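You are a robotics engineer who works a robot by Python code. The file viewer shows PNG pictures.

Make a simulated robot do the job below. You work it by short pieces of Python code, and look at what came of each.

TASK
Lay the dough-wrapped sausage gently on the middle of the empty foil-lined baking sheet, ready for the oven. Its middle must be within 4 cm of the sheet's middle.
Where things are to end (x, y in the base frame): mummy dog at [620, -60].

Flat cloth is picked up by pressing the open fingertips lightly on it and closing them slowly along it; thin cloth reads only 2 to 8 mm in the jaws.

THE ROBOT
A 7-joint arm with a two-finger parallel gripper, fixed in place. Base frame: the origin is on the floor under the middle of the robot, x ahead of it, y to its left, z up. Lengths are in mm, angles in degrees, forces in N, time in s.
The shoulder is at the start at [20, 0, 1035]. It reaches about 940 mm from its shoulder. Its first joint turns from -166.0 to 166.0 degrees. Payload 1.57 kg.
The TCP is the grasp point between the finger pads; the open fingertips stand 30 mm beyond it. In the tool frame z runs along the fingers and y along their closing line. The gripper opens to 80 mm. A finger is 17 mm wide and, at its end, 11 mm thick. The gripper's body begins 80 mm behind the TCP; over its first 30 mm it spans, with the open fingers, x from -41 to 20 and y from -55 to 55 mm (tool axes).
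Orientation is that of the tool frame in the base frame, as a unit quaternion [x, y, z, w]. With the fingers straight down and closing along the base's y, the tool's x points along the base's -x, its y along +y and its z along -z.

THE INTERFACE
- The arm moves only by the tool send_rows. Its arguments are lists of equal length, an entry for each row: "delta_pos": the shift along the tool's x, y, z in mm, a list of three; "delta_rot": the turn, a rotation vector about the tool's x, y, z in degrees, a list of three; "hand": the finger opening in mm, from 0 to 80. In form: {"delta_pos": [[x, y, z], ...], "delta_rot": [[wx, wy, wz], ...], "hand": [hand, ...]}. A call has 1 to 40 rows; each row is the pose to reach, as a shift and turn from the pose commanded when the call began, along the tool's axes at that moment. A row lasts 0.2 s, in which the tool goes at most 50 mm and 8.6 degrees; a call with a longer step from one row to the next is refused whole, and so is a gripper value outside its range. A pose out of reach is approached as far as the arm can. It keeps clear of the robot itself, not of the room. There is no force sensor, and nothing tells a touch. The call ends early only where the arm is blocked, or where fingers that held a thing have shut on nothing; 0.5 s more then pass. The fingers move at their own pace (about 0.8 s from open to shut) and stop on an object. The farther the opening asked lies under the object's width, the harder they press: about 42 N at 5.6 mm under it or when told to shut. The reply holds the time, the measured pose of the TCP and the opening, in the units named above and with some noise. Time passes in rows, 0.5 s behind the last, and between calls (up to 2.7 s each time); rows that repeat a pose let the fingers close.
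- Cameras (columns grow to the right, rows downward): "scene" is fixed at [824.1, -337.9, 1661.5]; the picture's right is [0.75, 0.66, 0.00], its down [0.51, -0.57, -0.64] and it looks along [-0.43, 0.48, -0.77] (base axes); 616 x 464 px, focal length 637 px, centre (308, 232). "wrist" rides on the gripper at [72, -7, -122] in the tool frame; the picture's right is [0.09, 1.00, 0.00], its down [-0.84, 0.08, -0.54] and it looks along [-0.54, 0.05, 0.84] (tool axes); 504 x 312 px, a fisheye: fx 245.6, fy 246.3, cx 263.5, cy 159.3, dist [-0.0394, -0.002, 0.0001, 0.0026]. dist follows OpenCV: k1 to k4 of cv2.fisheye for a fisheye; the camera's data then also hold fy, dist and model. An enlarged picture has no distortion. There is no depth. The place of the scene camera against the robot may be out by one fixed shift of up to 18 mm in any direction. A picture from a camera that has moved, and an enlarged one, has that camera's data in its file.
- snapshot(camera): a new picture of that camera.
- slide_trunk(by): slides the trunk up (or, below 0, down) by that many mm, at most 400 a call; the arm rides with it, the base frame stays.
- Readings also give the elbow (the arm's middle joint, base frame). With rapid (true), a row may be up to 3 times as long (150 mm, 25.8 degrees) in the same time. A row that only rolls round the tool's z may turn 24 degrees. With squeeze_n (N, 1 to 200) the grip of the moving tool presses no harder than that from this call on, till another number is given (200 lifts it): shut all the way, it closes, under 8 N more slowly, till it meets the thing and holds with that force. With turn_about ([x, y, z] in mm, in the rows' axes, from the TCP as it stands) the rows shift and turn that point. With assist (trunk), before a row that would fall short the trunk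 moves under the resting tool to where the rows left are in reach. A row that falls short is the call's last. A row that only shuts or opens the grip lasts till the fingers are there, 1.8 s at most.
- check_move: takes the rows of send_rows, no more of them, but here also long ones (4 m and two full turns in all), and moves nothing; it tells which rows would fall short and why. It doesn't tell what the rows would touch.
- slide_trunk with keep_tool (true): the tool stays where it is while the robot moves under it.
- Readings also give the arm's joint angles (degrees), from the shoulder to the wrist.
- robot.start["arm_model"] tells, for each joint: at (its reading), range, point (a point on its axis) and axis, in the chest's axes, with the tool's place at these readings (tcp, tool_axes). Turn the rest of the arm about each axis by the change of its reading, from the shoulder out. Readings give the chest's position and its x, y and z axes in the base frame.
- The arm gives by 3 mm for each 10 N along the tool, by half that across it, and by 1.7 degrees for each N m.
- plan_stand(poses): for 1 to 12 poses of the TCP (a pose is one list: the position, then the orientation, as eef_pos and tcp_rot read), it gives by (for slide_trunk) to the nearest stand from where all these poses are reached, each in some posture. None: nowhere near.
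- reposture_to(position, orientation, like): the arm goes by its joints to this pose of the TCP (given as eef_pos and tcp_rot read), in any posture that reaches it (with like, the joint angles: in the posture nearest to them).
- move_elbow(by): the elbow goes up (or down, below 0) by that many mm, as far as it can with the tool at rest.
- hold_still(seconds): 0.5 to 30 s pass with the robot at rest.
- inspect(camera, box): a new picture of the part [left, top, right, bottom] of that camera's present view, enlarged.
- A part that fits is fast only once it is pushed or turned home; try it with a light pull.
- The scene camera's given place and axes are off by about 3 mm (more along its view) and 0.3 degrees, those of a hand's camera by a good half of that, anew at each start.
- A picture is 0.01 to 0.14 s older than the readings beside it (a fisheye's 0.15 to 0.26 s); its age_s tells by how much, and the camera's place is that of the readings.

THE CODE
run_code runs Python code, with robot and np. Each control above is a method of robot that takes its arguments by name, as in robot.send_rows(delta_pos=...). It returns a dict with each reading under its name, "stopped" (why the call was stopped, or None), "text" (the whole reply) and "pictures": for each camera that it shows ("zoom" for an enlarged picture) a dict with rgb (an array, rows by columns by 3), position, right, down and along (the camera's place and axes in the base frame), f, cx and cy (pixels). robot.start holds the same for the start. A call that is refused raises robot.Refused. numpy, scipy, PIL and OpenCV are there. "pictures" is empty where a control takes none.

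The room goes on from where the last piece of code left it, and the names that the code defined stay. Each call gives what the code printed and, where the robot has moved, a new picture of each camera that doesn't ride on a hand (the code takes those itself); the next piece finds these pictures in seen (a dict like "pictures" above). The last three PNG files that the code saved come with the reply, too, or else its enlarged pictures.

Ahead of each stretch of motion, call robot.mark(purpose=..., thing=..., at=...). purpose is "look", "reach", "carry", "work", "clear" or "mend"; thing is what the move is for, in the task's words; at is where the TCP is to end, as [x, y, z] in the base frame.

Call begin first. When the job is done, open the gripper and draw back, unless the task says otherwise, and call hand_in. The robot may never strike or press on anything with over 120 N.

Request:
begin()

```text
The code runs in /workdir/runs/start0.
t: 0.0
eef_pos: [383.3, -151.3, 1196.5]
tcp_rot: [0.001, 1.0, 0.0, 0.0]
width: 80.2
joint angles: [15.8, 1.0, -7.0, 90.5, 0.1, 88.5, -22.8]
elbow: [59.5, -15.5, 1393.5]
trunk travel left (down, up): [-50.0, 65.0]
chest position: [0.3, -0.3, 1036.6]
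chest axes: [[1.0, 0.0, 0.0], [0.0, 1.0, 0.0], [0.0, 0.0, 1.0]]
at 0 s; pictures: scene
```

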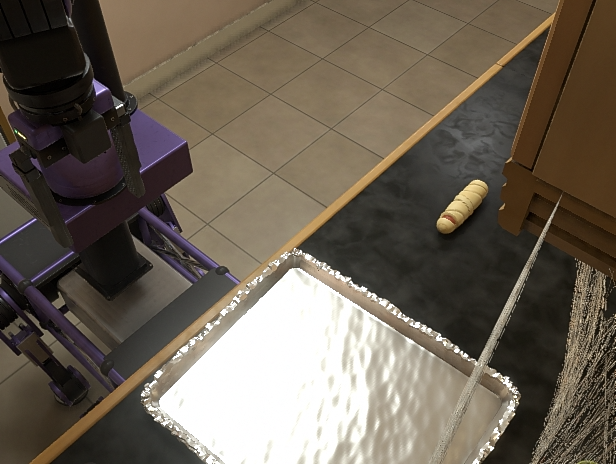

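```python
from PIL import Image
print(robot.start.keys())
print(robot.start['arm_model'])
s=robot.snapshot(camera='scene'); w=robot.snapshot(camera='wrist')
S=s['pictures']['scene']; W=w['pictures']['wrist']
for P in (S,W): print({k:v for k,v in P.items() if k!='rgb'})
Image.fromarray(S['rgb']).resize((1232,928),Image.LANCZOS).save('s0.png')
Image.fromarray(W['rgb']).resize((1008,624),Image.LANCZOS).save('w0.png')
z=robot.inspect(camera='scene',box=[410,160,520,250]); Z=z['pictures']['zoom']
print({k:v for k,v in Z.items() if k!='rgb'}, Z['rgb'].shape)
Image.fromarray(Z['rgb']).save('z0.png')
```

```text
dict_keys(['stopped', 'text', 't', 'eef_pos', 'tcp_rot', 'width', 'joint angles', 'elbow', 'trunk travel left (down, up)', 'chest position', 'chest axes', 'pictures', 'arm_model'])
{'at': [15.83, 1.04, -6.99, 90.5, 0.12, 88.46, -22.82], 'range': [[-164.0, 164.0], [-84.0, 118.0], [-147.0, 147.0], [2.0, 147.0], [-164.0, 164.0], [-115.0, 115.0], [-172.0, 172.0]], 'point': [[20.0, 0.0, -150.0], [20.0, 0.0, 0.0], [21.9, -0.5, 108.0], [59.5, -15.7, 359.3], [163.6, -59.5, 392.3], [382.9, -151.7, 385.9], [382.9, -151.8, 315.9]], 'axis': [[0.0, 0.0, -1.0], [0.2728, 0.9621, 0.0], [0.0175, -0.005, 0.9998], [0.3878, 0.9217, -0.0022], [0.9214, -0.3877, -0.0269], [0.3878, 0.9217, -0.0001], [0.0, -0.0001, -1.0]], 'slides': [False, False, False, False, False, False, False], 'tcp': [382.9, -151.8, 160.9], 'tool_axes': [[-1.0, 0.0001, 0.0], [0.0001, 1.0, -0.0001], [0.0, -0.0001, -1.0]]}
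{'position': array([ 824.1, -337.9, 1661.5]), 'right': array([0.7491, 0.6625, 0.    ]), 'down': array([ 0.5072, -0.5735, -0.6433]), 'along': array([-0.4262,  0.4819, -0.7656]), 'f': 637.4, 'cx': 308.0, 'cy': 232.0, 'age_s': 0.073}
{'position': array([ 311.1, -159.5, 1319.3]), 'right': array([-9.230e-02,  9.958e-01, -5.000e-04]), 'down': array([0.8367, 0.0779, 0.5421]), 'along': array([ 0.5398,  0.0497, -0.8404]), 'f': 245.6, 'cx': 263.5, 'cy': 159.3, 'fy': 246.3, 'dist': array([-0.0394, -0.002 ,  0.0001,  0.0026]), 'model': 'fisheye', 'age_s': 0.191}
{'position': array([ 824.1, -337.9, 1661.5]), 'right': array([0.7491, 0.6625, 0.    ]), 'down': array([ 0.5072, -0.5735, -0.6433]), 'along': array([-0.4262,  0.4819, -0.7656]), 'f': 3286.2, 'cx': -501.4, 'cy': 371.2, 'age_s': 0.073} (464, 616, 3)
at 0 s; pictures: s0.png, w0.png, z0.png
```

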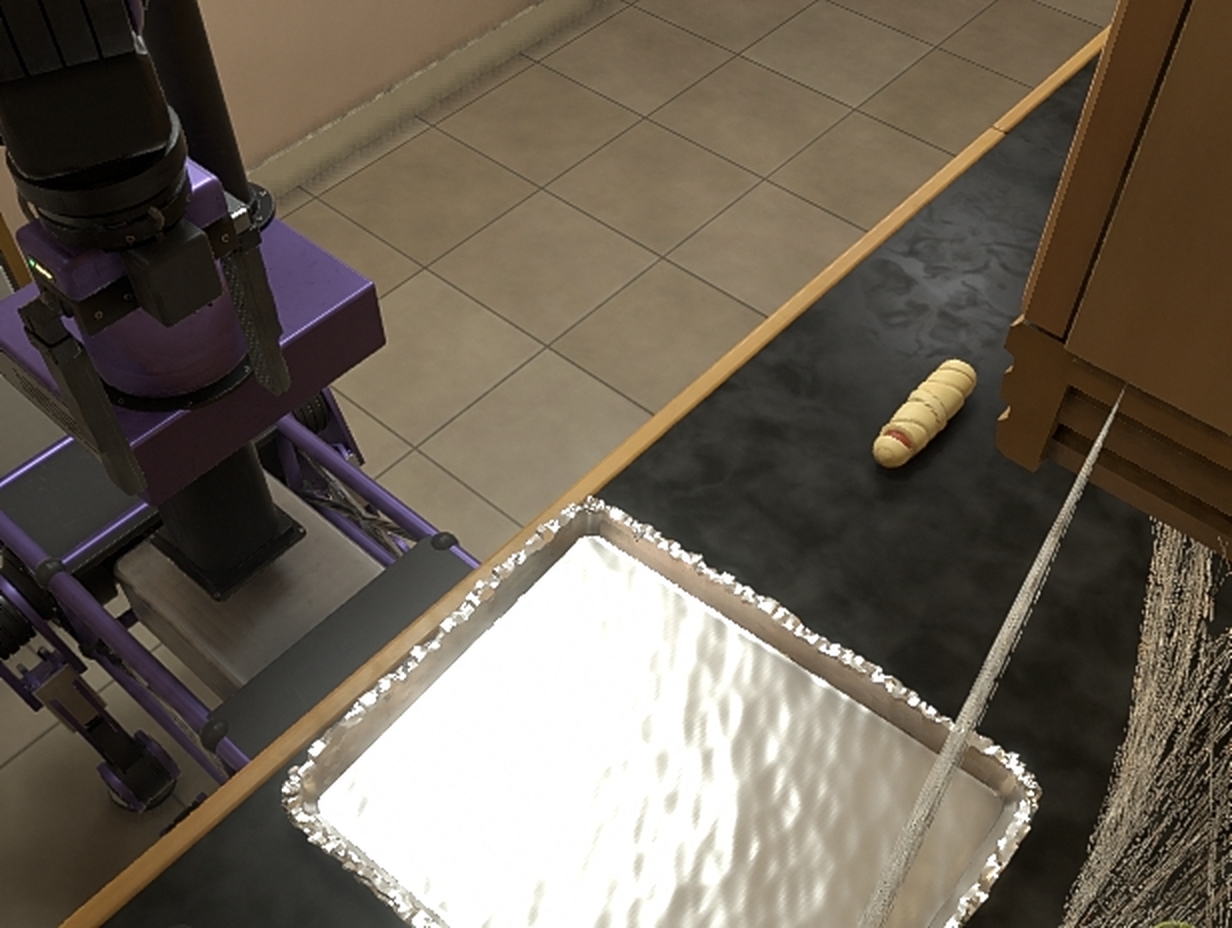

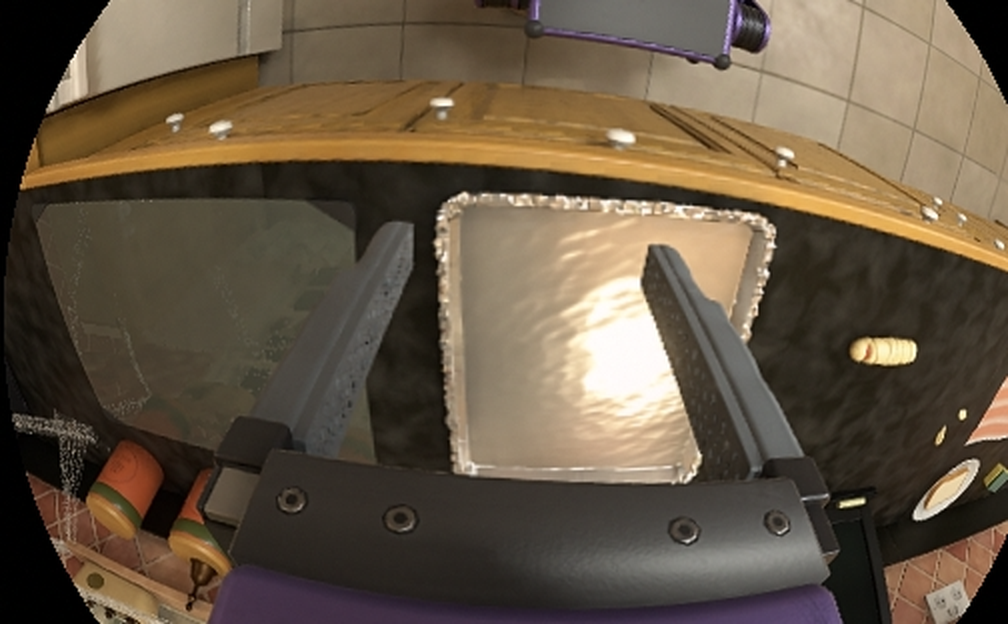

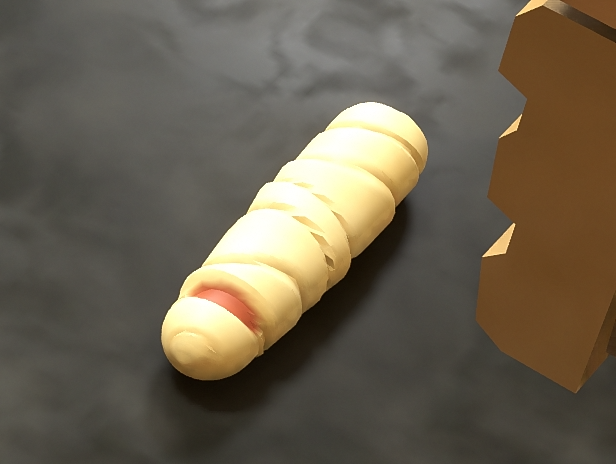

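```python
import cv2
def ray(P,u,v):
    if P.get('model')=='fisheye':
        K=np.array([[P['f'],0,P['cx']],[0,P['fy'],P['cy']],[0,0,1.]])
        x,y=cv2.fisheye.undistortPoints(np.array([[[u,v]]],float),K,np.array(P['dist'],float))[0,0]
    else:
        x=(u-P['cx'])/P['f']; y=(v-P['cy'])/P.get('fy',P['f'])
    d=np.array(P['along'])+x*np.array(P['right'])+y*np.array(P['down'])
    return np.array(P['position'],float),d/np.linalg.norm(d)
def tri(*rs):
    A=np.zeros((3,3));b=np.zeros(3)
    for o,d in rs:
        M=np.eye(3)-np.outer(d,d);A+=M;b+=M@o
    p=np.linalg.solve(A,b)
    return p.round(1),[round(float(np.linalg.norm(np.cross(p-o,d))),1) for o,d in rs]
def onz(r,z):
    o,d=r; return (o+d*(z-o[2])/d[2]).round(1)
def zoom(cam,box,name):
    P=robot.inspect(camera=cam,box=box)['pictures']['zoom']
    Image.fromarray(P['rgb']).save(name); print(name,{k:v for k,v in P.items() if k!='rgb'},P['rgb'].shape); return P
WZ1=zoom('wrist',[410,155,475,195],'wz1.png')
WZ2=zoom('wrist',[200,85,410,255],'wz2.png')
SZ2=zoom('scene',[130,230,540,464],'sz2.png')
```

```text
wz1.png {'position': array([ 311.1, -159.5, 1319.3]), 'right': array([-9.230e-02,  9.958e-01, -5.000e-04]), 'down': array([0.8367, 0.0779, 0.5421]), 'along': array([ 0.5398,  0.0497, -0.8404]), 'f': 905.5, 'cx': -626.8, 'cy': 168.0, 'age_s': 0.191} (504, 504, 3)
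wz2.png {'position': array([ 311.1, -159.5, 1319.3]), 'right': array([-9.230e-02,  9.958e-01, -5.000e-04]), 'down': array([0.8367, 0.0779, 0.5421]), 'along': array([ 0.5398,  0.0497, -0.8404]), 'f': 490.5, 'cx': 138.1, 'cy': 222.4, 'age_s': 0.191} (504, 504, 3)
sz2.png {'position': array([ 824.1, -337.9, 1661.5]), 'right': array([0.7491, 0.6625, 0.    ]), 'down': array([ 0.5072, -0.5735, -0.6433]), 'along': array([-0.4262,  0.4819, -0.7656]), 'f': 957.7, 'cx': 267.4, 'cy': 115.4, 'age_s': 0.073} (464, 616, 3)
at 0 s; pictures: wz1.png, wz2.png, sz2.png
```

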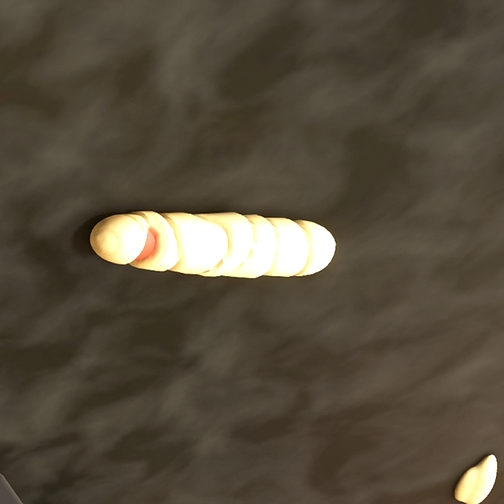

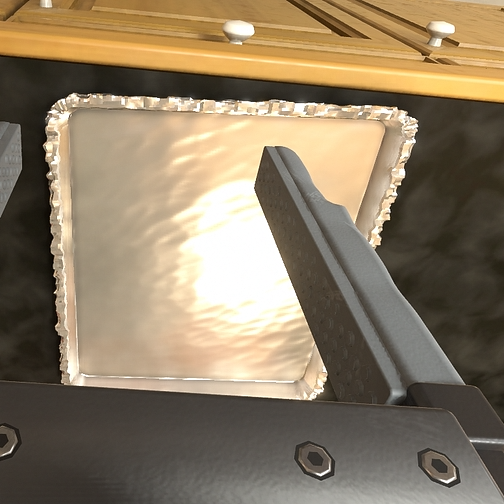

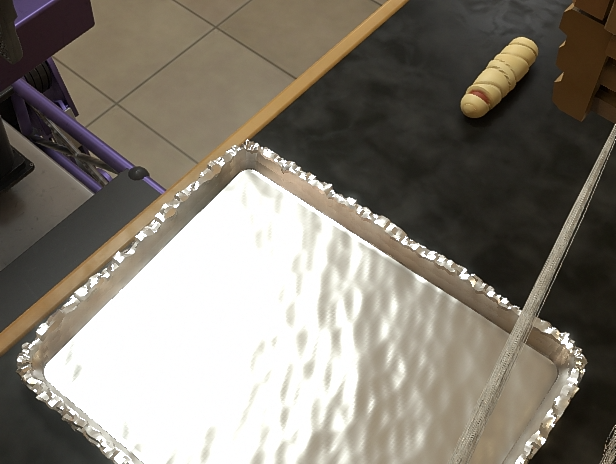

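```python
print('NL',tri(ray(SZ2,247,169),ray(WZ2,385,123)))
print('NR',tri(ray(SZ2,43,372),ray(WZ2,71,112)))
print('FL',tri(ray(SZ2,560,370),ray(WZ2,303,380)))
print('red',tri(ray(Z,226,303),ray(WZ1,150,245)))
print('head',tri(ray(Z,208,337),ray(WZ1,118,239)))
print('tail',tri(ray(Z,380,148),ray(WZ1,308,247)))
print('mid',tri(ray(Z,295,240),ray(WZ1,220,245)))
for z in (880,890,900,910,920):
    print(z,[onz(ray(WZ2,*p),z) for p in [(385,123),(71,112),(303,380),(78,374)]])
    print(z,[onz(ray(SZ2,*p),z) for p in [(247,169),(43,372),(560,370)]])
# fingertip check
def proj(P,p):
    d=np.array(p,float)-P['position']; x,y,zz=d@P['right'],d@P['down'],d@P['along']
    if P.get('model')=='fisheye':
        K=np.array([[P['f'],0,P['cx']],[0,P['fy'],P['cy']],[0,0,1.]])
        return cv2.fisheye.distortPoints(np.array([[[x/zz,y/zz]]]),K,np.array(P['dist'],float))[0,0]
    return np.array([P['cx']+P['f']*x/zz,P['cy']+P['f']*y/zz])
SZ3=zoom('scene',[0,90,200,260],'sz3.png')
for sy in (-1,1):
    for dx in (-8.5,8.5):
        for dy in (40,51):
            print(sy,dx,dy,proj(SZ3,[383.3+dx,-151.3+sy*dy,1166.5]).round(1))
```

```text
NL (array([444.8,  61.5, 926.7]), [0.0, 0.0])
NR (array([ 459.4, -202.2,  927. ]), [0.3, 0.3])
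FL (array([774.6,  83.6, 921.5]), [1.1, 1.1])
red (array([564.7, 275.3, 940.5]), [0.5, 0.5])
head (array([566.5, 264.1, 934.9]), [1.6, 1.6])
tail (array([562.2, 366.4, 934.1]), [0.3, 0.3])
mid (array([564. , 315.6, 936. ]), [0.8, 0.8])
880 [array([460.7,  87.8, 880. ]), array([ 477.3, -207. ,  880. ]), array([823.7, 110.5, 880. ]), array([ 839.8, -191. ,  880. ])]
880 [array([420.7,  86.9, 880. ]), array([ 436. , -193.8,  880. ]), array([772. , 105.9, 880. ])]
890 [array([457.3,  82.2, 890. ]), array([ 473.5, -205.9,  890. ]), array([812. , 104.3, 890. ]), array([ 827.8, -190.3,  890. ])]
890 [array([425.9,  81.4, 890. ]), array([ 440.9, -195.6,  890. ]), array([772.6, 100.2, 890. ])]
900 [array([453.9,  76.6, 900. ]), array([ 469.7, -204.8,  900. ]), array([800.4,  98.2, 900. ]), array([ 815.7, -189.6,  900. ])]
900 [array([431.,  76., 900.]), array([ 445.9, -197.4,  900. ]), array([773.3,  94.5, 900. ])]
910 [array([450.5,  70.9, 910. ]), array([ 466. , -203.8,  910. ]), array([788.7,  92. , 910. ]), array([ 803.7, -188.8,  910. ])]
910 [array([436.2,  70.6, 910. ]), array([ 450.9, -199.3,  910. ]), array([774. ,  88.8, 910. ])]
920 [array([447.1,  65.3, 920. ]), array([ 462.2, -202.7,  920. ]), array([777. ,  85.9, 920. ]), array([ 791.7, -188.1,  920. ])]
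920 [array([441.4,  65.1, 920. ]), array([ 455.8, -201.1,  920. ]), array([774.6,  83.2, 920. ])]
sz3.png {'position': array([ 824.1, -337.9, 1661.5]), 'right': array([0.7491, 0.6625, 0.    ]), 'down': array([ 0.5072, -0.5735, -0.6433]), 'along': array([-0.4262,  0.4819, -0.7656]), 'f': 1739.8, 'cx': 840.7, 'cy': 387.6, 'age_s': 0.073} (464, 616, 3)
-1 -8.5 40 [190.9 405.2]
-1 -8.5 51 [165.5 422.6]
-1 8.5 40 [218.4 429. ]
-1 8.5 51 [193.  446.8]
1 -8.5 40 [363.4 286.7]
1 -8.5 51 [385.6 271.5]
1 8.5 40 [391.2 307.9]
1 8.5 51 [413.5 292.4]
at 0 s; pictures: sz3.png
```

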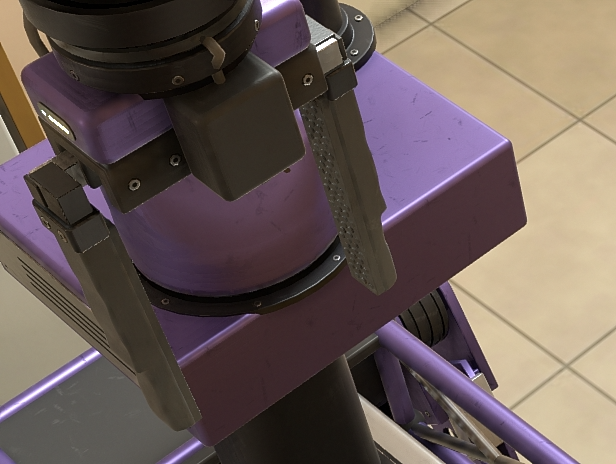

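```python
from scipy.spatial.transform import Rotation as R, Slerp
def rows(cur,ps,Rs,hs):
    p0=np.array(cur['eef_pos']);R0=R.from_quat(cur['tcp_rot'])
    return dict(delta_pos=[R0.inv().apply(np.array(p)-p0).round(2).tolist() for p in ps],
                delta_rot=[(R0.inv()*r).as_rotvec(degrees=True).round(3).tolist() for r in Rs],hand=[float(h) for h in hs])
def prof(n,a=0.3):
    t=(np.arange(n*50)+.5)/(n*50); v=np.minimum(1,np.minimum(t,1-t)/a); v=np.sin(v*np.pi/2)
    s=np.cumsum(v); return (s/s[-1])[49::50]
def bez(cp,ss):
    from math import comb
    cp=np.array(cp,float);k=len(cp)-1;t=np.linspace(0,1,800)[:,None]
    c=sum(comb(k,i)*t**i*(1-t)**(k-i)*cp[i] for i in range(k+1))
    L=np.r_[0,np.cumsum(np.linalg.norm(np.diff(c,axis=0),axis=1))]
    return np.array([[np.interp(s*L[-1],L,c[:,j]) for j in range(3)] for s in ss])
def Rdown(yaw): return R.from_euler('z',yaw,degrees=True)*R.from_quat([0,1,0,0])
cur=robot.start
goal=[564,312,1030]
ss=prof(17)
ps=bez([cur['eef_pos'],[480,100,1190],[564,300,1150],goal],ss)
sl=Slerp([0,1],R.concatenate([R.from_quat(cur['tcp_rot']),Rdown(92.4)]))
rw=rows(cur,ps,[sl(min(1,s)) for s in ss],[80]*7+[76,72,68,64]+[64]*6)
c=robot.check_move(**rw); print(c['text'])
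print(np.linalg.norm(np.diff(ps,axis=0),axis=1).max(), np.diff(ss).max()*92.4)
```

```text
every row is in reach
41.99549781776143 6.950748708744844
at 0 s; pictures: scene
```

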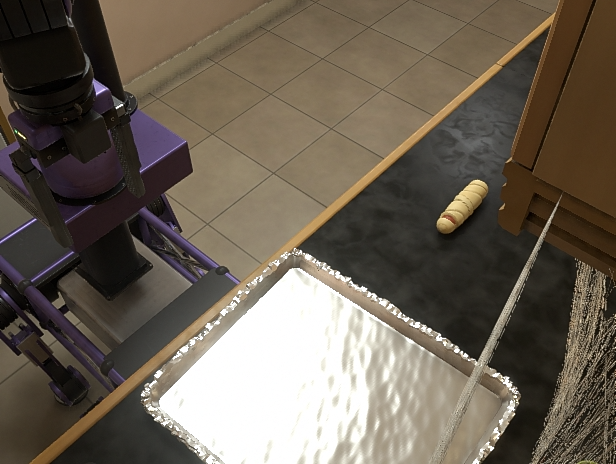

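```python
robot.mark(purpose='reach',thing='dough-wrapped sausage',at=goal)
cur=robot.send_rows(**rw); print(cur['text'])
W2=robot.snapshot(camera='wrist')['pictures']['wrist']
Image.fromarray(W2['rgb']).resize((1008,624),Image.LANCZOS).save('w1.png')
u,v=proj(W2,[564,315,936]);print(u,v)
WZ3=zoom('wrist',[int(u-80),int(v-85),int(u+80),int(v+75)],'wz3.png')
```

```text
t: 3.9
eef_pos: [562.8, 311.9, 1031.5]
tcp_rot: [0.722, -0.691, 0.001, 0.0]
width: 63.9
joint angles: [-20.2, 44.7, 20.6, 54.9, -14.5, 82.5, -55.4]
elbow: [274.5, 106.2, 1267.8]
joints allow a turn about the tool's z of: [250.0, -130.0]
trunk travel left (down, up): [-50.0, 65.0]
chest position: [0.3, -0.3, 1036.6]
chest axes: [[1.0, 0.0, 0.0], [0.0, 1.0, 0.0], [0.0, 0.0, 1.0]]
261.72658383441893 100.33644149451604
wz3.png {'position': array([ 571.9,  240.5, 1153. ]), 'right': array([-0.9908, -0.1356, -0.0029]), 'down': array([-0.1154,  0.8327,  0.5415]), 'along': array([-0.0711,  0.5369, -0.8407]), 'f': 637.2, 'cx': 260.5, 'cy': 457.8, 'age_s': 0.206} (504, 504, 3)
at 4 s; pictures: scene, w1.png, wz3.png
```

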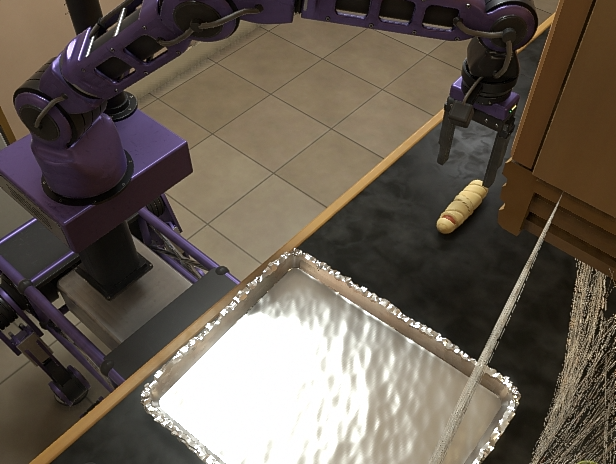

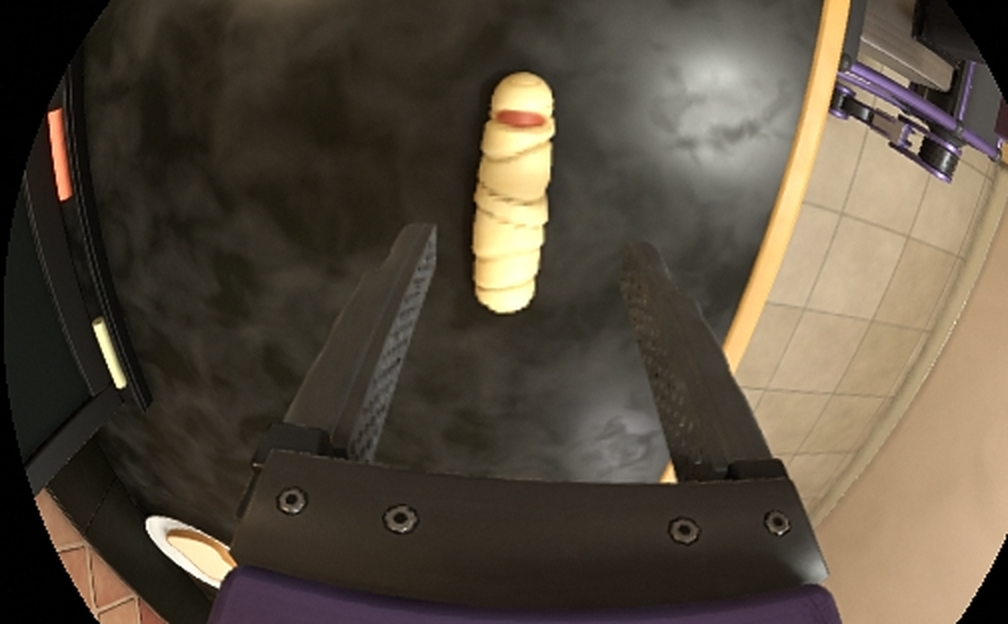

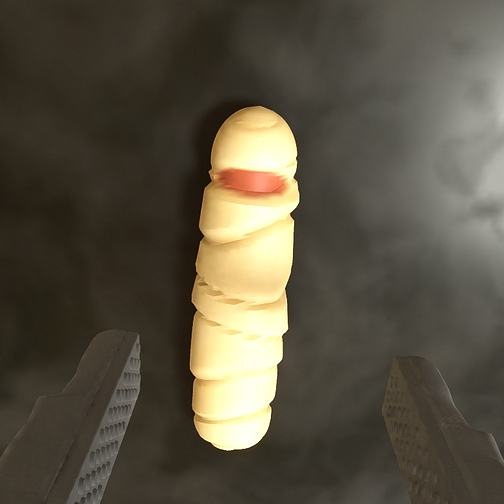

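```python
print('red',tri(ray(Z,226,303),ray(WZ1,150,245),ray(WZ3,253,181)))
print('head',tri(ray(Z,208,337),ray(WZ1,118,239),ray(WZ3,254,153)))
print('tail',tri(ray(Z,380,148),ray(WZ1,308,247),ray(WZ3,232,414)))
for z in (932,936):
    print([onz(ray(WZ3,*p),z) for p in [(256,106),(230,450),(194,290),(289,298),(197,260),(292,265),(191,345),(283,350)]])
# silhouette-based capsule fit
from scipy.optimize import least_squares
def contour(P,seed):
    im=P['rgb'].astype(int); m=((im[...,0]>150)&(im[...,0]-im[...,2]>30)).astype(np.uint8)
    m=cv2.morphologyEx(m,cv2.MORPH_CLOSE,np.ones((5,5),np.uint8))
    cs,_=cv2.findContours(m,cv2.RETR_EXTERNAL,cv2.CHAIN_APPROX_NONE)
    return [c for c in cs if cv2.pointPolygonTest(c,seed,False)>0][0][::6,0]
def raysof(P,seed):
    c=contour(P,seed); return np.array(P['position']),np.array([ray(P,*q)[1] for q in c])
sets=[raysof(Z,(295,240)),raysof(WZ1,(200,245)),raysof(WZ3,(243,270))]
def res(x,sets):
    a,b,r=x[:3],x[3:6],x[6]; pts=a+np.linspace(0,1,200)[:,None]*(b-a); out=[]
    for o,D in sets:
        q=pts-o; d2=(q**2).sum(1)[None]-(D@q.T)**2; out.append(np.sqrt(np.maximum(d2.min(1),0))-r)
    return np.concatenate(out)
for ii in ([0,1,2],[1,2],[0,2]):
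    f=least_squares(res,[566,264,935,562,366,935,16],args=([sets[i] for i in ii],)); print(ii,f.x.round(1),f.fun.std().round(2))
SZ4=zoom('scene',[410,110,530,240],'sz4.png')
p=np.array(cur['eef_pos']);Rc=R.from_quat(cur['tcp_rot'])
for sy in(-1,1):
    print([ (proj(SZ4,p+Rc.apply([dx,sy*32,30])).round(),proj(WZ3,p+Rc.apply([dx,sy*32,30])).round()) for dx in (-8.5,0,8.5)])
```

```text
red (array([566.6, 275.7, 940.1]), [2.2, 1.5, 3.4])
head (array([568.2, 267.3, 932.4]), [3.1, 1.9, 2.8])
tail (array([563.9, 363.7, 935.1]), [1.3, 2.9, 4.0])
[array([571.8, 255.6, 932. ]), array([566.1, 379.6, 932. ]), array([586. , 315.1, 932. ]), array([552.3, 313.4, 932. ]), array([585.8, 304.5, 932. ]), array([553.2, 301.7, 932. ]), array([585.4, 335.9, 932. ]), array([551.4, 333.2, 932. ])]
[array([571.8, 255.4, 936. ]), array([566.2, 377.1, 936. ]), array([585.7, 313.7, 936. ]), array([552.7, 312. , 936. ]), array([585.6, 303.3, 936. ]), array([553.5, 300.6, 936. ]), array([585.2, 334.2, 936. ]), array([551.8, 331.6, 936. ])]
[0, 1, 2] [567.4 270.4 936.1 566.5 359.  931.8  14.8] 3.32
[1, 2] [570.  273.4 929.7 568.2 360.8 926.9  15.8] 1.66
[0, 2] [569.  266.7 943.8 569.2 353.3 942.6  13.8] 3.16
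sz4.png {'position': array([ 824.1, -337.9, 1661.5]), 'right': array([0.7491, 0.6625, 0.    ]), 'down': array([ 0.5072, -0.5735, -0.6433]), 'along': array([-0.4262,  0.4819, -0.7656]), 'f': 2275.1, 'cx': -270.2, 'cy': 435.4, 'age_s': 0.088} (464, 616, 3)
[(array([384., 262.]), array([137., 394.])), (array([374., 274.]), array([136., 365.])), (array([364., 285.]), array([136., 334.]))]
[(array([247., 193.]), array([374., 414.])), (array([236., 204.]), array([380., 385.])), (array([226., 215.]), array([387., 356.]))]
at 4 s; pictures: sz4.png
```

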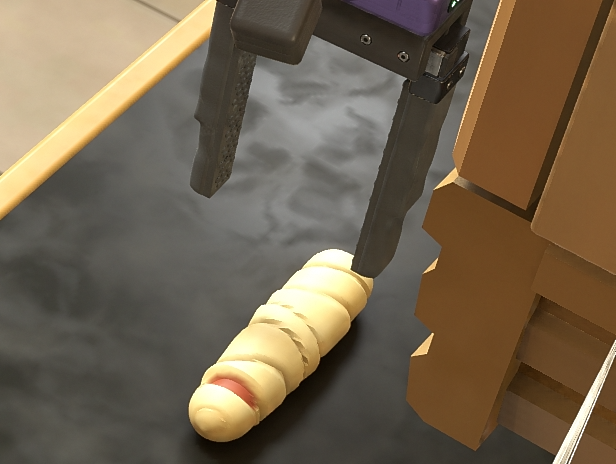

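```python
obs=[(SZ3,[391.8,-111.2,1166.5],(378,294)),(SZ3,[391.8,-191.4,1166.5],(201,419)),
     (SZ4,p+Rc.apply([8.5,32,30]),(210,198)),(SZ4,p+Rc.apply([8.5,-32,30]),(352,270))]
f=least_squares(lambda s:np.concatenate([proj(P,np.array(q)-s)-uv for P,q,uv in obs]),[0,0,0]); sh=f.x; print(sh,f.fun.round(1))
def fix(P): Q=dict(P); Q['position']=P['position']+sh; return Q
sets[0]=raysof(fix(Z),(295,240))
for ii in ([0,1,2],[1,2],[0,2],[0,1]):
    f=least_squares(res,[566,264,935,562,366,935,16],args=([sets[i] for i in ii],)); print(ii,f.x.round(1),f.fun.std().round(2))
print('red',tri(ray(fix(Z),226,303),ray(WZ1,150,245),ray(WZ3,253,181)))
print('NL',tri(ray(fix(SZ2),247,169),ray(WZ2,385,123)))
print('NR',tri(ray(fix(SZ2),43,372),ray(WZ2,71,112)))
print('FL',tri(ray(fix(SZ2),560,370),ray(WZ2,303,380)))
# counter's black/wood boundary line
for z in (905,910,915,920):
    print(z,'W2',[onz(ray(W2,a/2,b/2),z) for a,b in [(813,60),(785,200),(741,320)]])
    print(z,'W',[onz(ray(WZ2,a,b),z) for a,b in [(0,56),(500,101)]])
    print(z,'S',[onz(ray(fix(SZ4),a,b),z) for a,b in [(0,218),(200,40)]])
```

```text
[ 6.36115574  1.24714115 -4.47539336] [-1.9 -0.3  0.5 -4.5  2.8  3.6 -1.2  1.8]
[0, 1, 2] [570.4 272.4 929.6 570.  366.9 922.3  14.6] 3.08
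[1, 2] [570.  273.4 929.7 568.2 360.8 926.9  15.8] 1.66
[0, 2] [570.8 271.4 931.  569.  369.6 918.9  14.4] 3.28
[0, 1] [570.4 274.  928.6 570.7 368.1 922.8  14.2] 3.3
red (array([569.3, 278. , 935.4]), [1.2, 2.5, 1.8])
NL (array([448.2,  66.5, 916.7]), [0.6, 0.6])
NR (array([ 463.2, -201.6,  918.4]), [1.3, 1.3])
FL (array([780.9,  86.3, 915.9]), [1.8, 1.8])
905 W2 [array([418.3, 210.5, 905. ]), array([412.7, 296.7, 905. ]), array([413.5, 380.9, 905. ])]
905 W [array([ 425.2, -263.5,  905. ]), array([423.5, 165.6, 905. ])]
905 S [array([418.5, 320.6, 905. ]), array([416.9, 489.8, 905. ])]
910 W2 [array([421.4, 211.1, 910. ]), array([415.9, 295.6, 910. ]), array([416.7, 378.1, 910. ])]
910 W [array([ 423.8, -262.2,  910. ]), array([422.2, 161.7, 910. ])]
910 S [array([421.3, 316.2, 910. ]), array([419.7, 484.3, 910. ])]
915 W2 [array([424.5, 211.7, 915. ]), array([419.1, 294.4, 915. ]), array([419.9, 375.2, 915. ])]
915 W [array([ 422.4, -261. ,  915. ]), array([420.8, 157.8, 915. ])]
915 S [array([424. , 311.8, 915. ]), array([422.4, 478.8, 915. ])]
920 W2 [array([427.6, 212.3, 920. ]), array([422.3, 293.3, 920. ]), array([423.1, 372.4, 920. ])]
920 W [array([ 421. , -259.7,  920. ]), array([419.5, 153.9, 920. ])]
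920 S [array([426.7, 307.5, 920. ]), array([425.2, 473.3, 920. ])]
at 4 s; pictures: none, as the robot has not moved
```

```python
def contour(P,seed):
    im=P['rgb'].astype(int); m=((im[...,0]>140)&(im[...,0]-im[...,2]>10)|(im.min(2)>200)).astype(np.uint8)
    m=cv2.morphologyEx(m,cv2.MORPH_CLOSE,np.ones((3,3),np.uint8))
    cs,_=cv2.findContours(m,cv2.RETR_EXTERNAL,cv2.CHAIN_APPROX_NONE)
    return [c for c in cs if cv2.pointPolygonTest(c,seed,False)>0][0][::6,0]
items=[(fix(Z),(295,240)),(WZ1,(200,245)),(WZ3,(243,270))]
sets=[raysof(*i) for i in items]
for ii in ([0,1,2],[1,2],[0,2],[0,1]):
    f=least_squares(res,[569,270,930,568,362,930,16],args=([sets[i] for i in ii],),loss='soft_l1'); print(ii,f.x.round(1),f.fun.std().round(2))
ims=[]
for P,sd in items:
    im=P['rgb'].copy()
    for q in contour(P,sd): cv2.circle(im,tuple(int(k) for k in q),1,(0,255,0),-1)
    ims.append(im[:464])
Image.fromarray(np.hstack(ims)).save('c.png')
```

```text
[0, 1, 2] [570.4 274.2 929.7 567.5 364.9 927.6  15.9] 1.17
[1, 2] [570.4 273.3 929.3 567.2 364.1 928.3  15.8] 1.16
[0, 2] [570.9 273.  931.8 567.7 363.9 928.3  15.8] 1.11
[0, 1] [570.3 276.4 928.8 567.5 365.9 927.5  15.9] 1.04
at 4 s; pictures: c.png
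```

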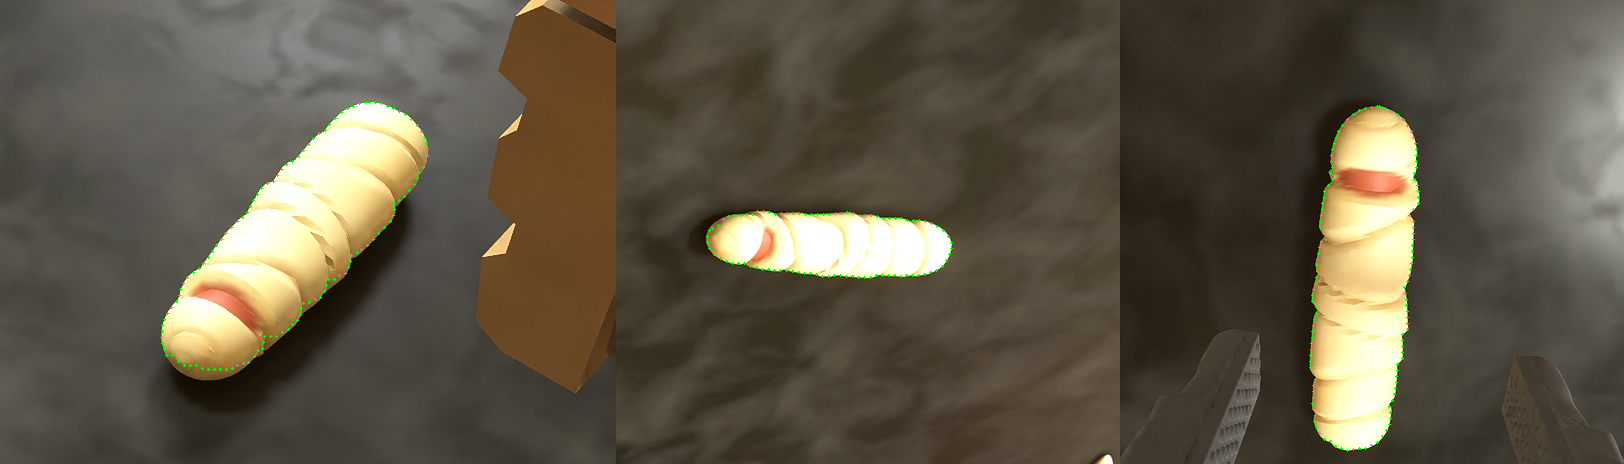

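```python
g=[568.7,318,948.5]
robot.mark(purpose='reach',thing='dough-wrapped sausage',at=g)
ss=prof(7,0.4)
ps=list(bez([cur['eef_pos'],[568.7,318,1000],g],ss))+[g]
rw=rows(cur,ps,[Rdown(92.1)]*8,[64]*7+[0])
cur=robot.send_rows(**rw,squeeze_n=8); print(cur['text'])
sn=robot.snapshot(camera='wrist'); print(sn['text']); W3=sn['pictures']['wrist']
Image.fromarray(W3['rgb']).resize((1008,624),Image.LANCZOS).save('w2.png')
SZ5=zoom('scene',[410,140,530,245],'sz5.png')
```

```text
t: 8.8
eef_pos: [567.9, 317.3, 946.2]
tcp_rot: [0.719, -0.695, 0.0, -0.001]
width: 25.0
joint angles: [-20.2, 48.9, 19.5, 61.5, -15.5, 71.7, -53.7]
elbow: [292.1, 113.2, 1248.8]
joints allow a turn about the tool's z of: [250.0, -130.0]
trunk travel left (down, up): [-50.0, 65.0]
chest position: [0.3, -0.3, 1036.6]
chest axes: [[1.0, 0.0, 0.0], [0.0, 1.0, 0.0], [0.0, 0.0, 1.0]]
taken
sz5.png {'position': array([ 824.1, -337.9, 1661.5]), 'right': array([0.7491, 0.6625, 0.    ]), 'down': array([ 0.5072, -0.5735, -0.6433]), 'along': array([-0.4262,  0.4819, -0.7656]), 'f': 2816.8, 'cx': -407.9, 'cy': 406.6, 'age_s': 0.116} (464, 616, 3)
at 9 s; pictures: scene, w2.png, sz5.png
```

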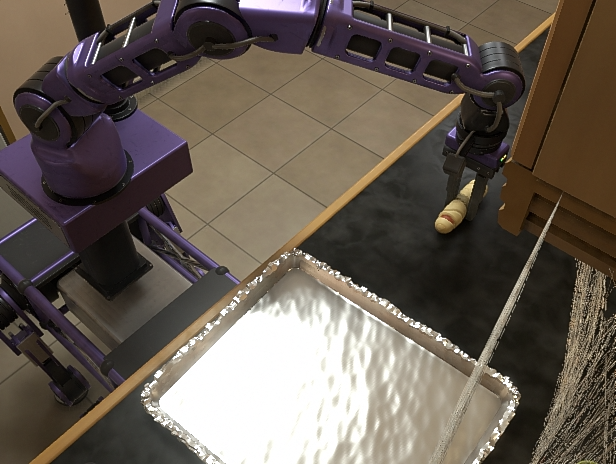

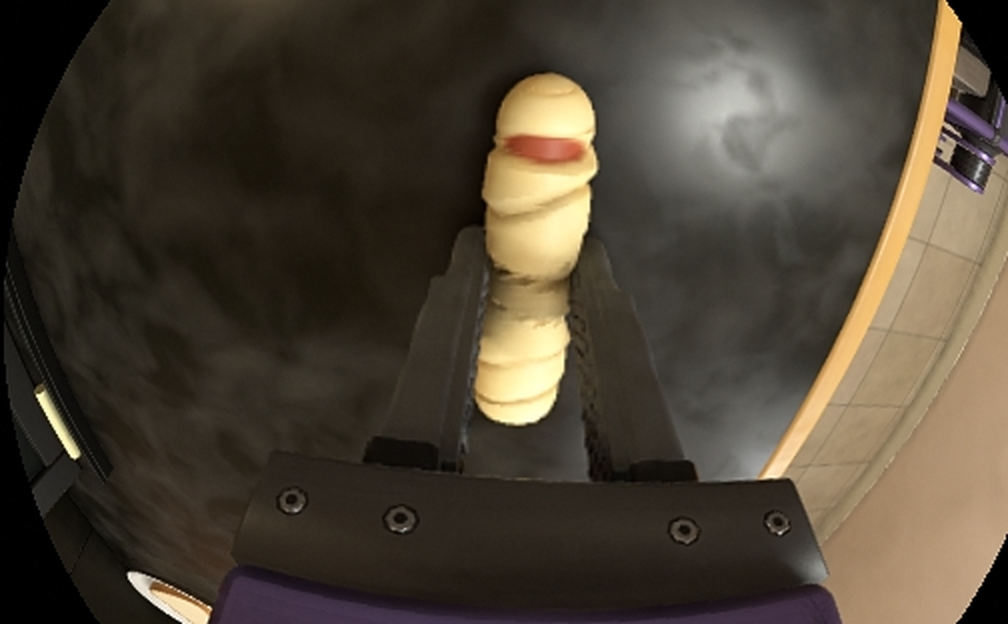

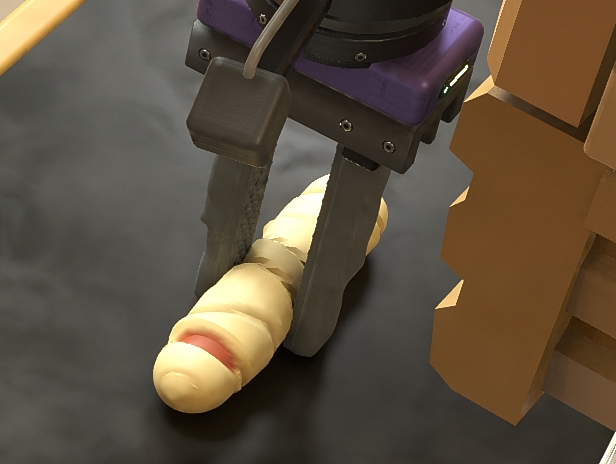

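```python
zgrasp=cur['eef_pos'][2]
g=[620,-60,980]
robot.mark(purpose='carry',thing='dough-wrapped sausage',at=g)
ss=prof(20,0.35)
p0=np.array(cur['eef_pos'])
ps=bez([p0,p0+[0,0,140],[620,-60,1095],g],ss)
rw=rows(cur,ps,[Rdown(92.1)]*20,[0]*20)
c=robot.check_move(**rw); print(c['text'])
assert 'every row' in c['text']
cur=robot.send_rows(**rw); print(cur['text'])
W4=robot.snapshot(camera='wrist')['pictures']['wrist']
Image.fromarray(W4['rgb']).resize((1512,936),Image.LANCZOS).save('w3.png')
SZ6=zoom('scene',[130,230,540,464],'sz6.png')
```

```text
every row is in reach
t: 13.2
eef_pos: [621.4, -59.4, 978.9]
tcp_rot: [0.722, -0.692, 0.001, 0.002]
width: 22.5
joint angles: [15.1, 41.7, 16.8, 68.2, -11.9, 71.8, -91.0]
elbow: [280.3, -56.7, 1282.2]
joints allow a turn about the tool's z of: [290.0, -90.0]
trunk travel left (down, up): [-50.0, 65.0]
chest position: [0.3, -0.3, 1036.6]
chest axes: [[1.0, 0.0, 0.0], [0.0, 1.0, 0.0], [0.0, 0.0, 1.0]]
sz6.png {'position': array([ 824.1, -337.9, 1661.5]), 'right': array([0.7491, 0.6625, 0.    ]), 'down': array([ 0.5072, -0.5735, -0.6433]), 'along': array([-0.4262,  0.4819, -0.7656]), 'f': 957.7, 'cx': 267.4, 'cy': 115.4, 'age_s': 0.105} (464, 616, 3)
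at 13 s; pictures: scene, w3.png, sz6.png
```

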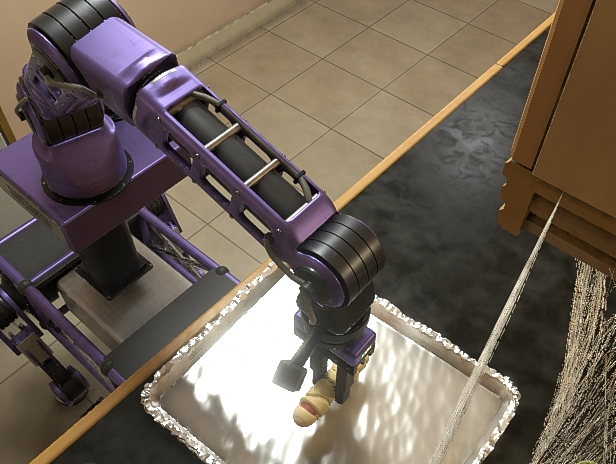

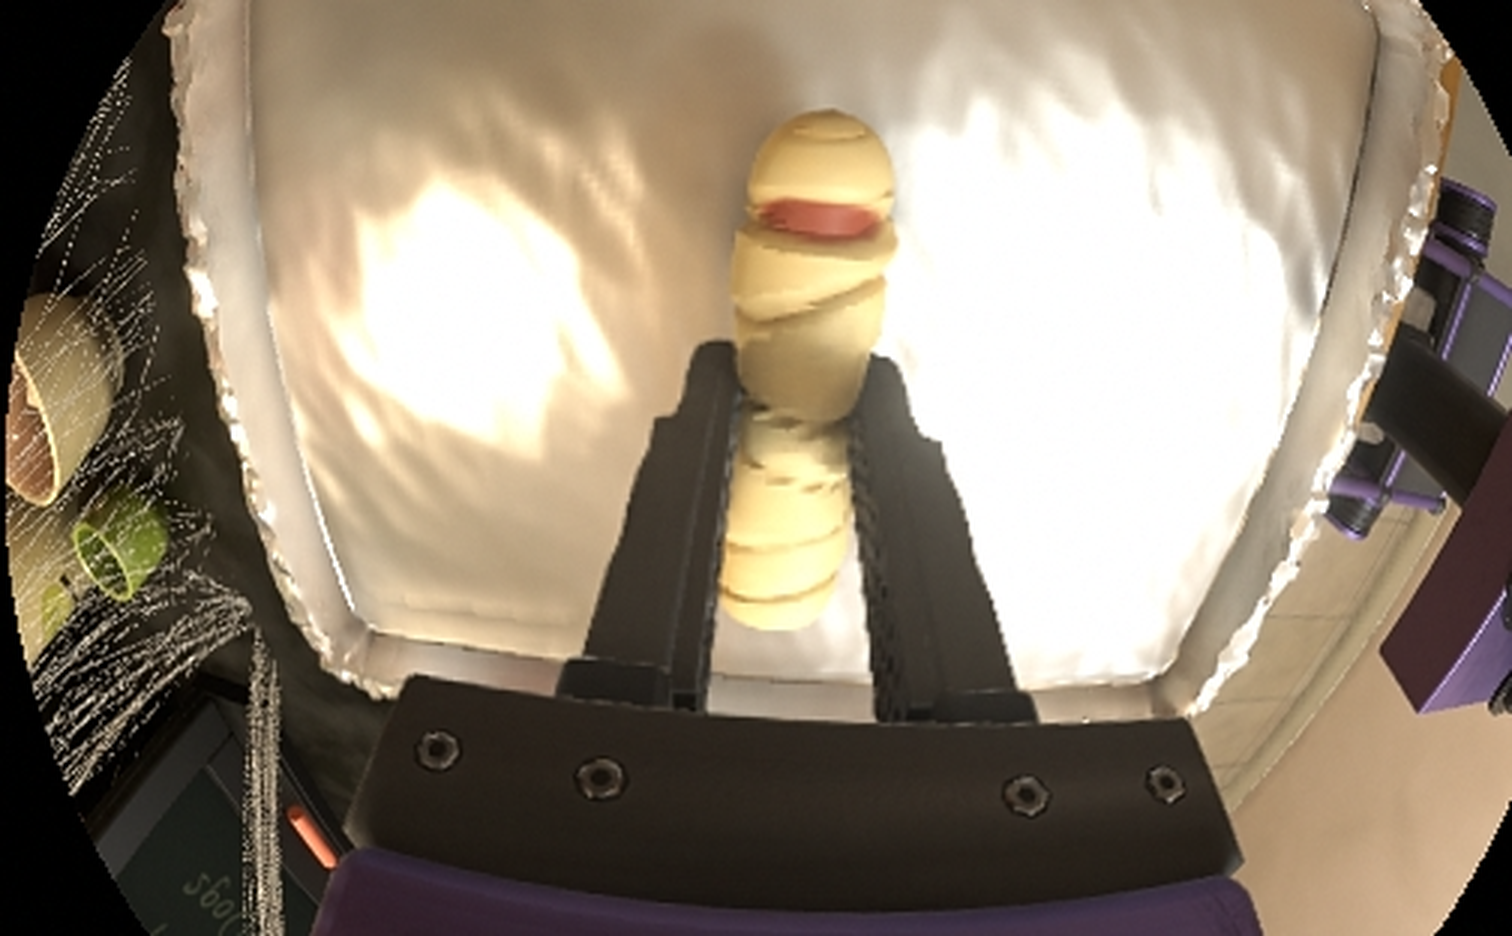

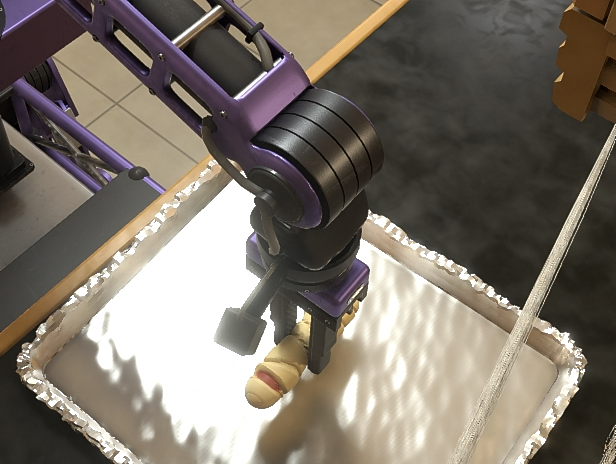

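```python
r4=lambda a,b: ray(W4,(a+.5)/3-.5,(b+.5)/3-.5)
print('NL',tri(ray(fix(SZ2),247,169),ray(WZ2,385,123),r4(1168,672)))
print('NR',tri(ray(fix(SZ2),43,372),ray(WZ2,71,112),r4(1375,15)))
print('FL',tri(ray(fix(SZ2),560,370),ray(WZ2,303,380),r4(362,625)))
for z in (912,915,918,921):
    print(z,'W4',[onz(r4(*q),z)[:2] for q in [(1345,250),(300,450)]],'W',[onz(ray(WZ2,*q),z)[:2] for q in [(230,116),(200,379)]])
```

```text
NL (array([447. ,  64.2, 917.5]), [2.0, 2.3, 3.8])
NR (array([ 463.5, -202.4,  919.1]), [1.9, 1.0, 1.5])
FL (array([782.5,  85.6, 914.5]), [1.7, 3.1, 3.2])
912 W4 [array([ 447.5, -123.6]), array([793.,   0.])] W [array([456.1, -66.2]), array([796.5, -37.3])]
915 W4 [array([ 450.5, -123.7]), array([790.5,  -2.1])] W [array([455. , -66.9]), array([792.9, -38.2])]
918 W4 [array([ 453.4, -123.9]), array([787.9,  -4.2])] W [array([453.9, -67.6]), array([789.3, -39.1])]
921 W4 [array([ 456.3, -124. ]), array([785.4,  -6.2])] W [array([452.9, -68.3]), array([785.7, -40. ])]
at 13 s; pictures: none, as the robot has not moved
```

```python
g=[621,-59.5,948.8]
robot.mark(purpose='carry',thing='dough-wrapped sausage',at=g)
p0=np.array(cur['eef_pos'])
ss=np.array([.12,.34,.56,.74,.87,.95,1])
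ps=p0+ss[:,None]*(np.array(g)-p0)
cur=robot.send_rows(**rows(cur,ps,[R.from_quat(cur['tcp_rot'])]*7,[0]*7)); print(cur['text'])
W5=robot.snapshot(camera='wrist')['pictures']['wrist']
Image.fromarray(np.hstack([P['rgb'][20:240,190:350] for P in (W3,W4,W5)])).resize((1440,660),Image.LANCZOS).save('w4.png')
SZ7=zoom('scene',[270,350,400,450],'sz7.png')
```

```text
t: 15.0
eef_pos: [619.9, -59.2, 949.7]
tcp_rot: [0.722, -0.692, 0.001, 0.002]
width: 22.5
joint angles: [15.1, 42.9, 16.5, 71.0, -12.3, 67.8, -90.5]
elbow: [280.8, -64.0, 1275.7]
joints allow a turn about the tool's z of: [290.0, -100.0]
trunk travel left (down, up): [-50.0, 65.0]
chest position: [0.3, -0.3, 1036.6]
chest axes: [[1.0, 0.0, 0.0], [0.0, 1.0, 0.0], [0.0, 0.0, 1.0]]
sz7.png {'position': array([ 824.1, -337.9, 1661.5]), 'right': array([0.7491, 0.6625, 0.    ]), 'down': array([ 0.5072, -0.5735, -0.6433]), 'along': array([-0.4262,  0.4819, -0.7656]), 'f': 2957.6, 'cx': 182.7, 'cy': -547.5, 'age_s': 0.096} (464, 616, 3)
at 15 s; pictures: scene, w4.png, sz7.png
```

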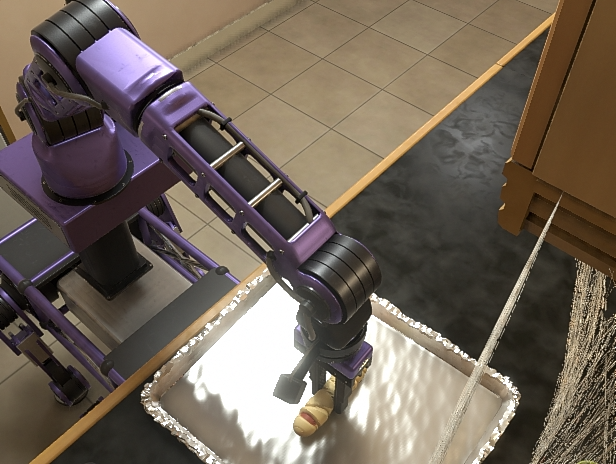

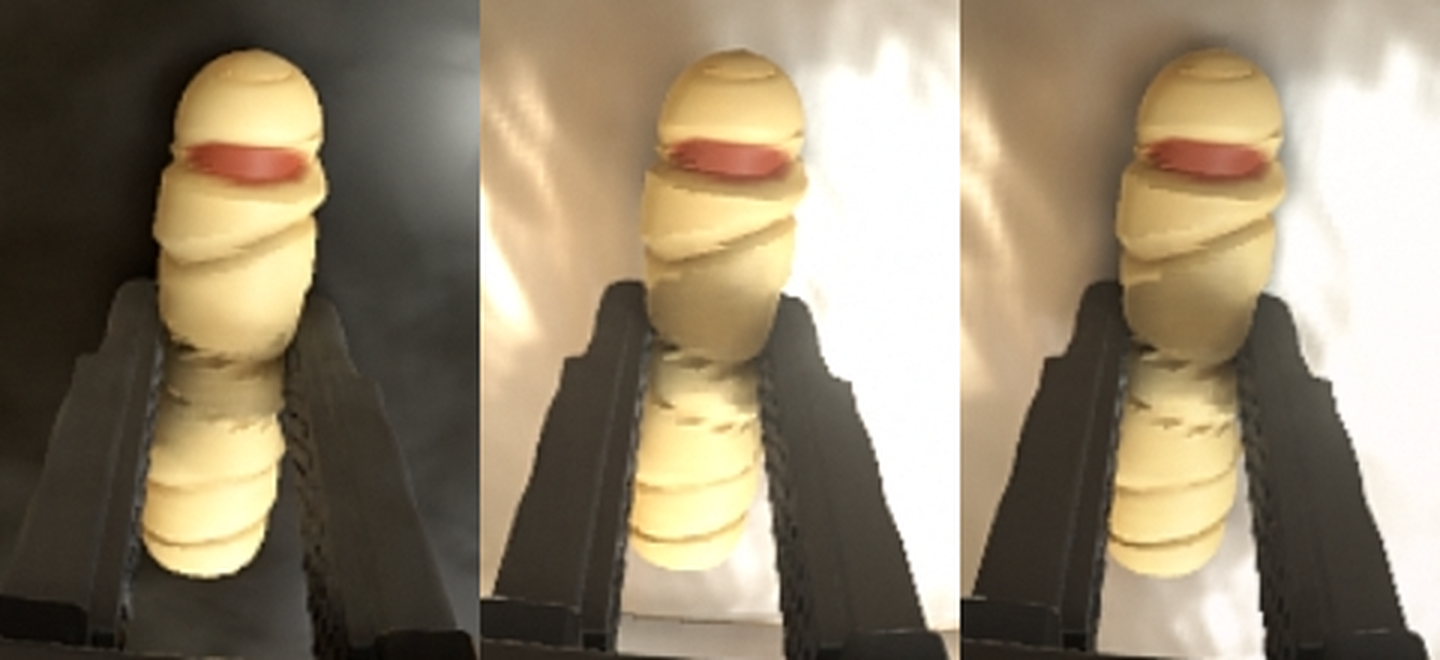

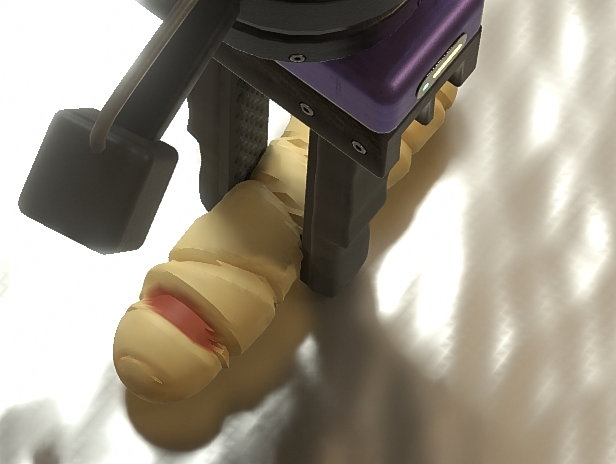

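```python
p0=np.array(cur['eef_pos']);Rc=R.from_quat(cur['tcp_rot'])
pl=p0+[0,0,-2.0]; g=[575,-59,1085]
robot.mark(purpose='clear',thing='dough-wrapped sausage',at=g)
up=list(bez([pl,pl+[0,0,95],g],prof(8,0.4)))
ps=[pl,pl,pl,pl]+up
cur=robot.send_rows(**rows(cur,ps,[Rc]*len(ps),[0,30,42,56]+[56]*8)); print(cur['text'])
W6=robot.snapshot(camera='wrist')['pictures']['wrist']
Image.fromarray(W6['rgb']).resize((1008,624),Image.LANCZOS).save('w6.png')
SZ8=zoom('scene',[270,350,400,450],'sz8.png')
```

```text
t: 18.1
eef_pos: [574.4, -59.4, 1086.5]
tcp_rot: [0.722, -0.692, 0.001, 0.002]
width: 55.8
joint angles: [17.4, 30.1, 18.1, 70.1, -9.3, 81.2, -92.5]
elbow: [224.1, -50.3, 1329.6]
joints allow a turn about the tool's z of: [290.0, -90.0]
trunk travel left (down, up): [-50.0, 65.0]
chest position: [0.3, -0.3, 1036.6]
chest axes: [[1.0, 0.0, 0.0], [0.0, 1.0, -0.0001], [0.0, 0.0001, 1.0]]
sz8.png {'position': array([ 824.1, -337.9, 1661.5]), 'right': array([0.7491, 0.6625, 0.    ]), 'down': array([ 0.5072, -0.5735, -0.6433]), 'along': array([-0.4262,  0.4819, -0.7656]), 'f': 2957.6, 'cx': 182.7, 'cy': -547.5, 'age_s': 0.098} (464, 616, 3)
at 18 s; pictures: scene, w6.png, sz8.png
```

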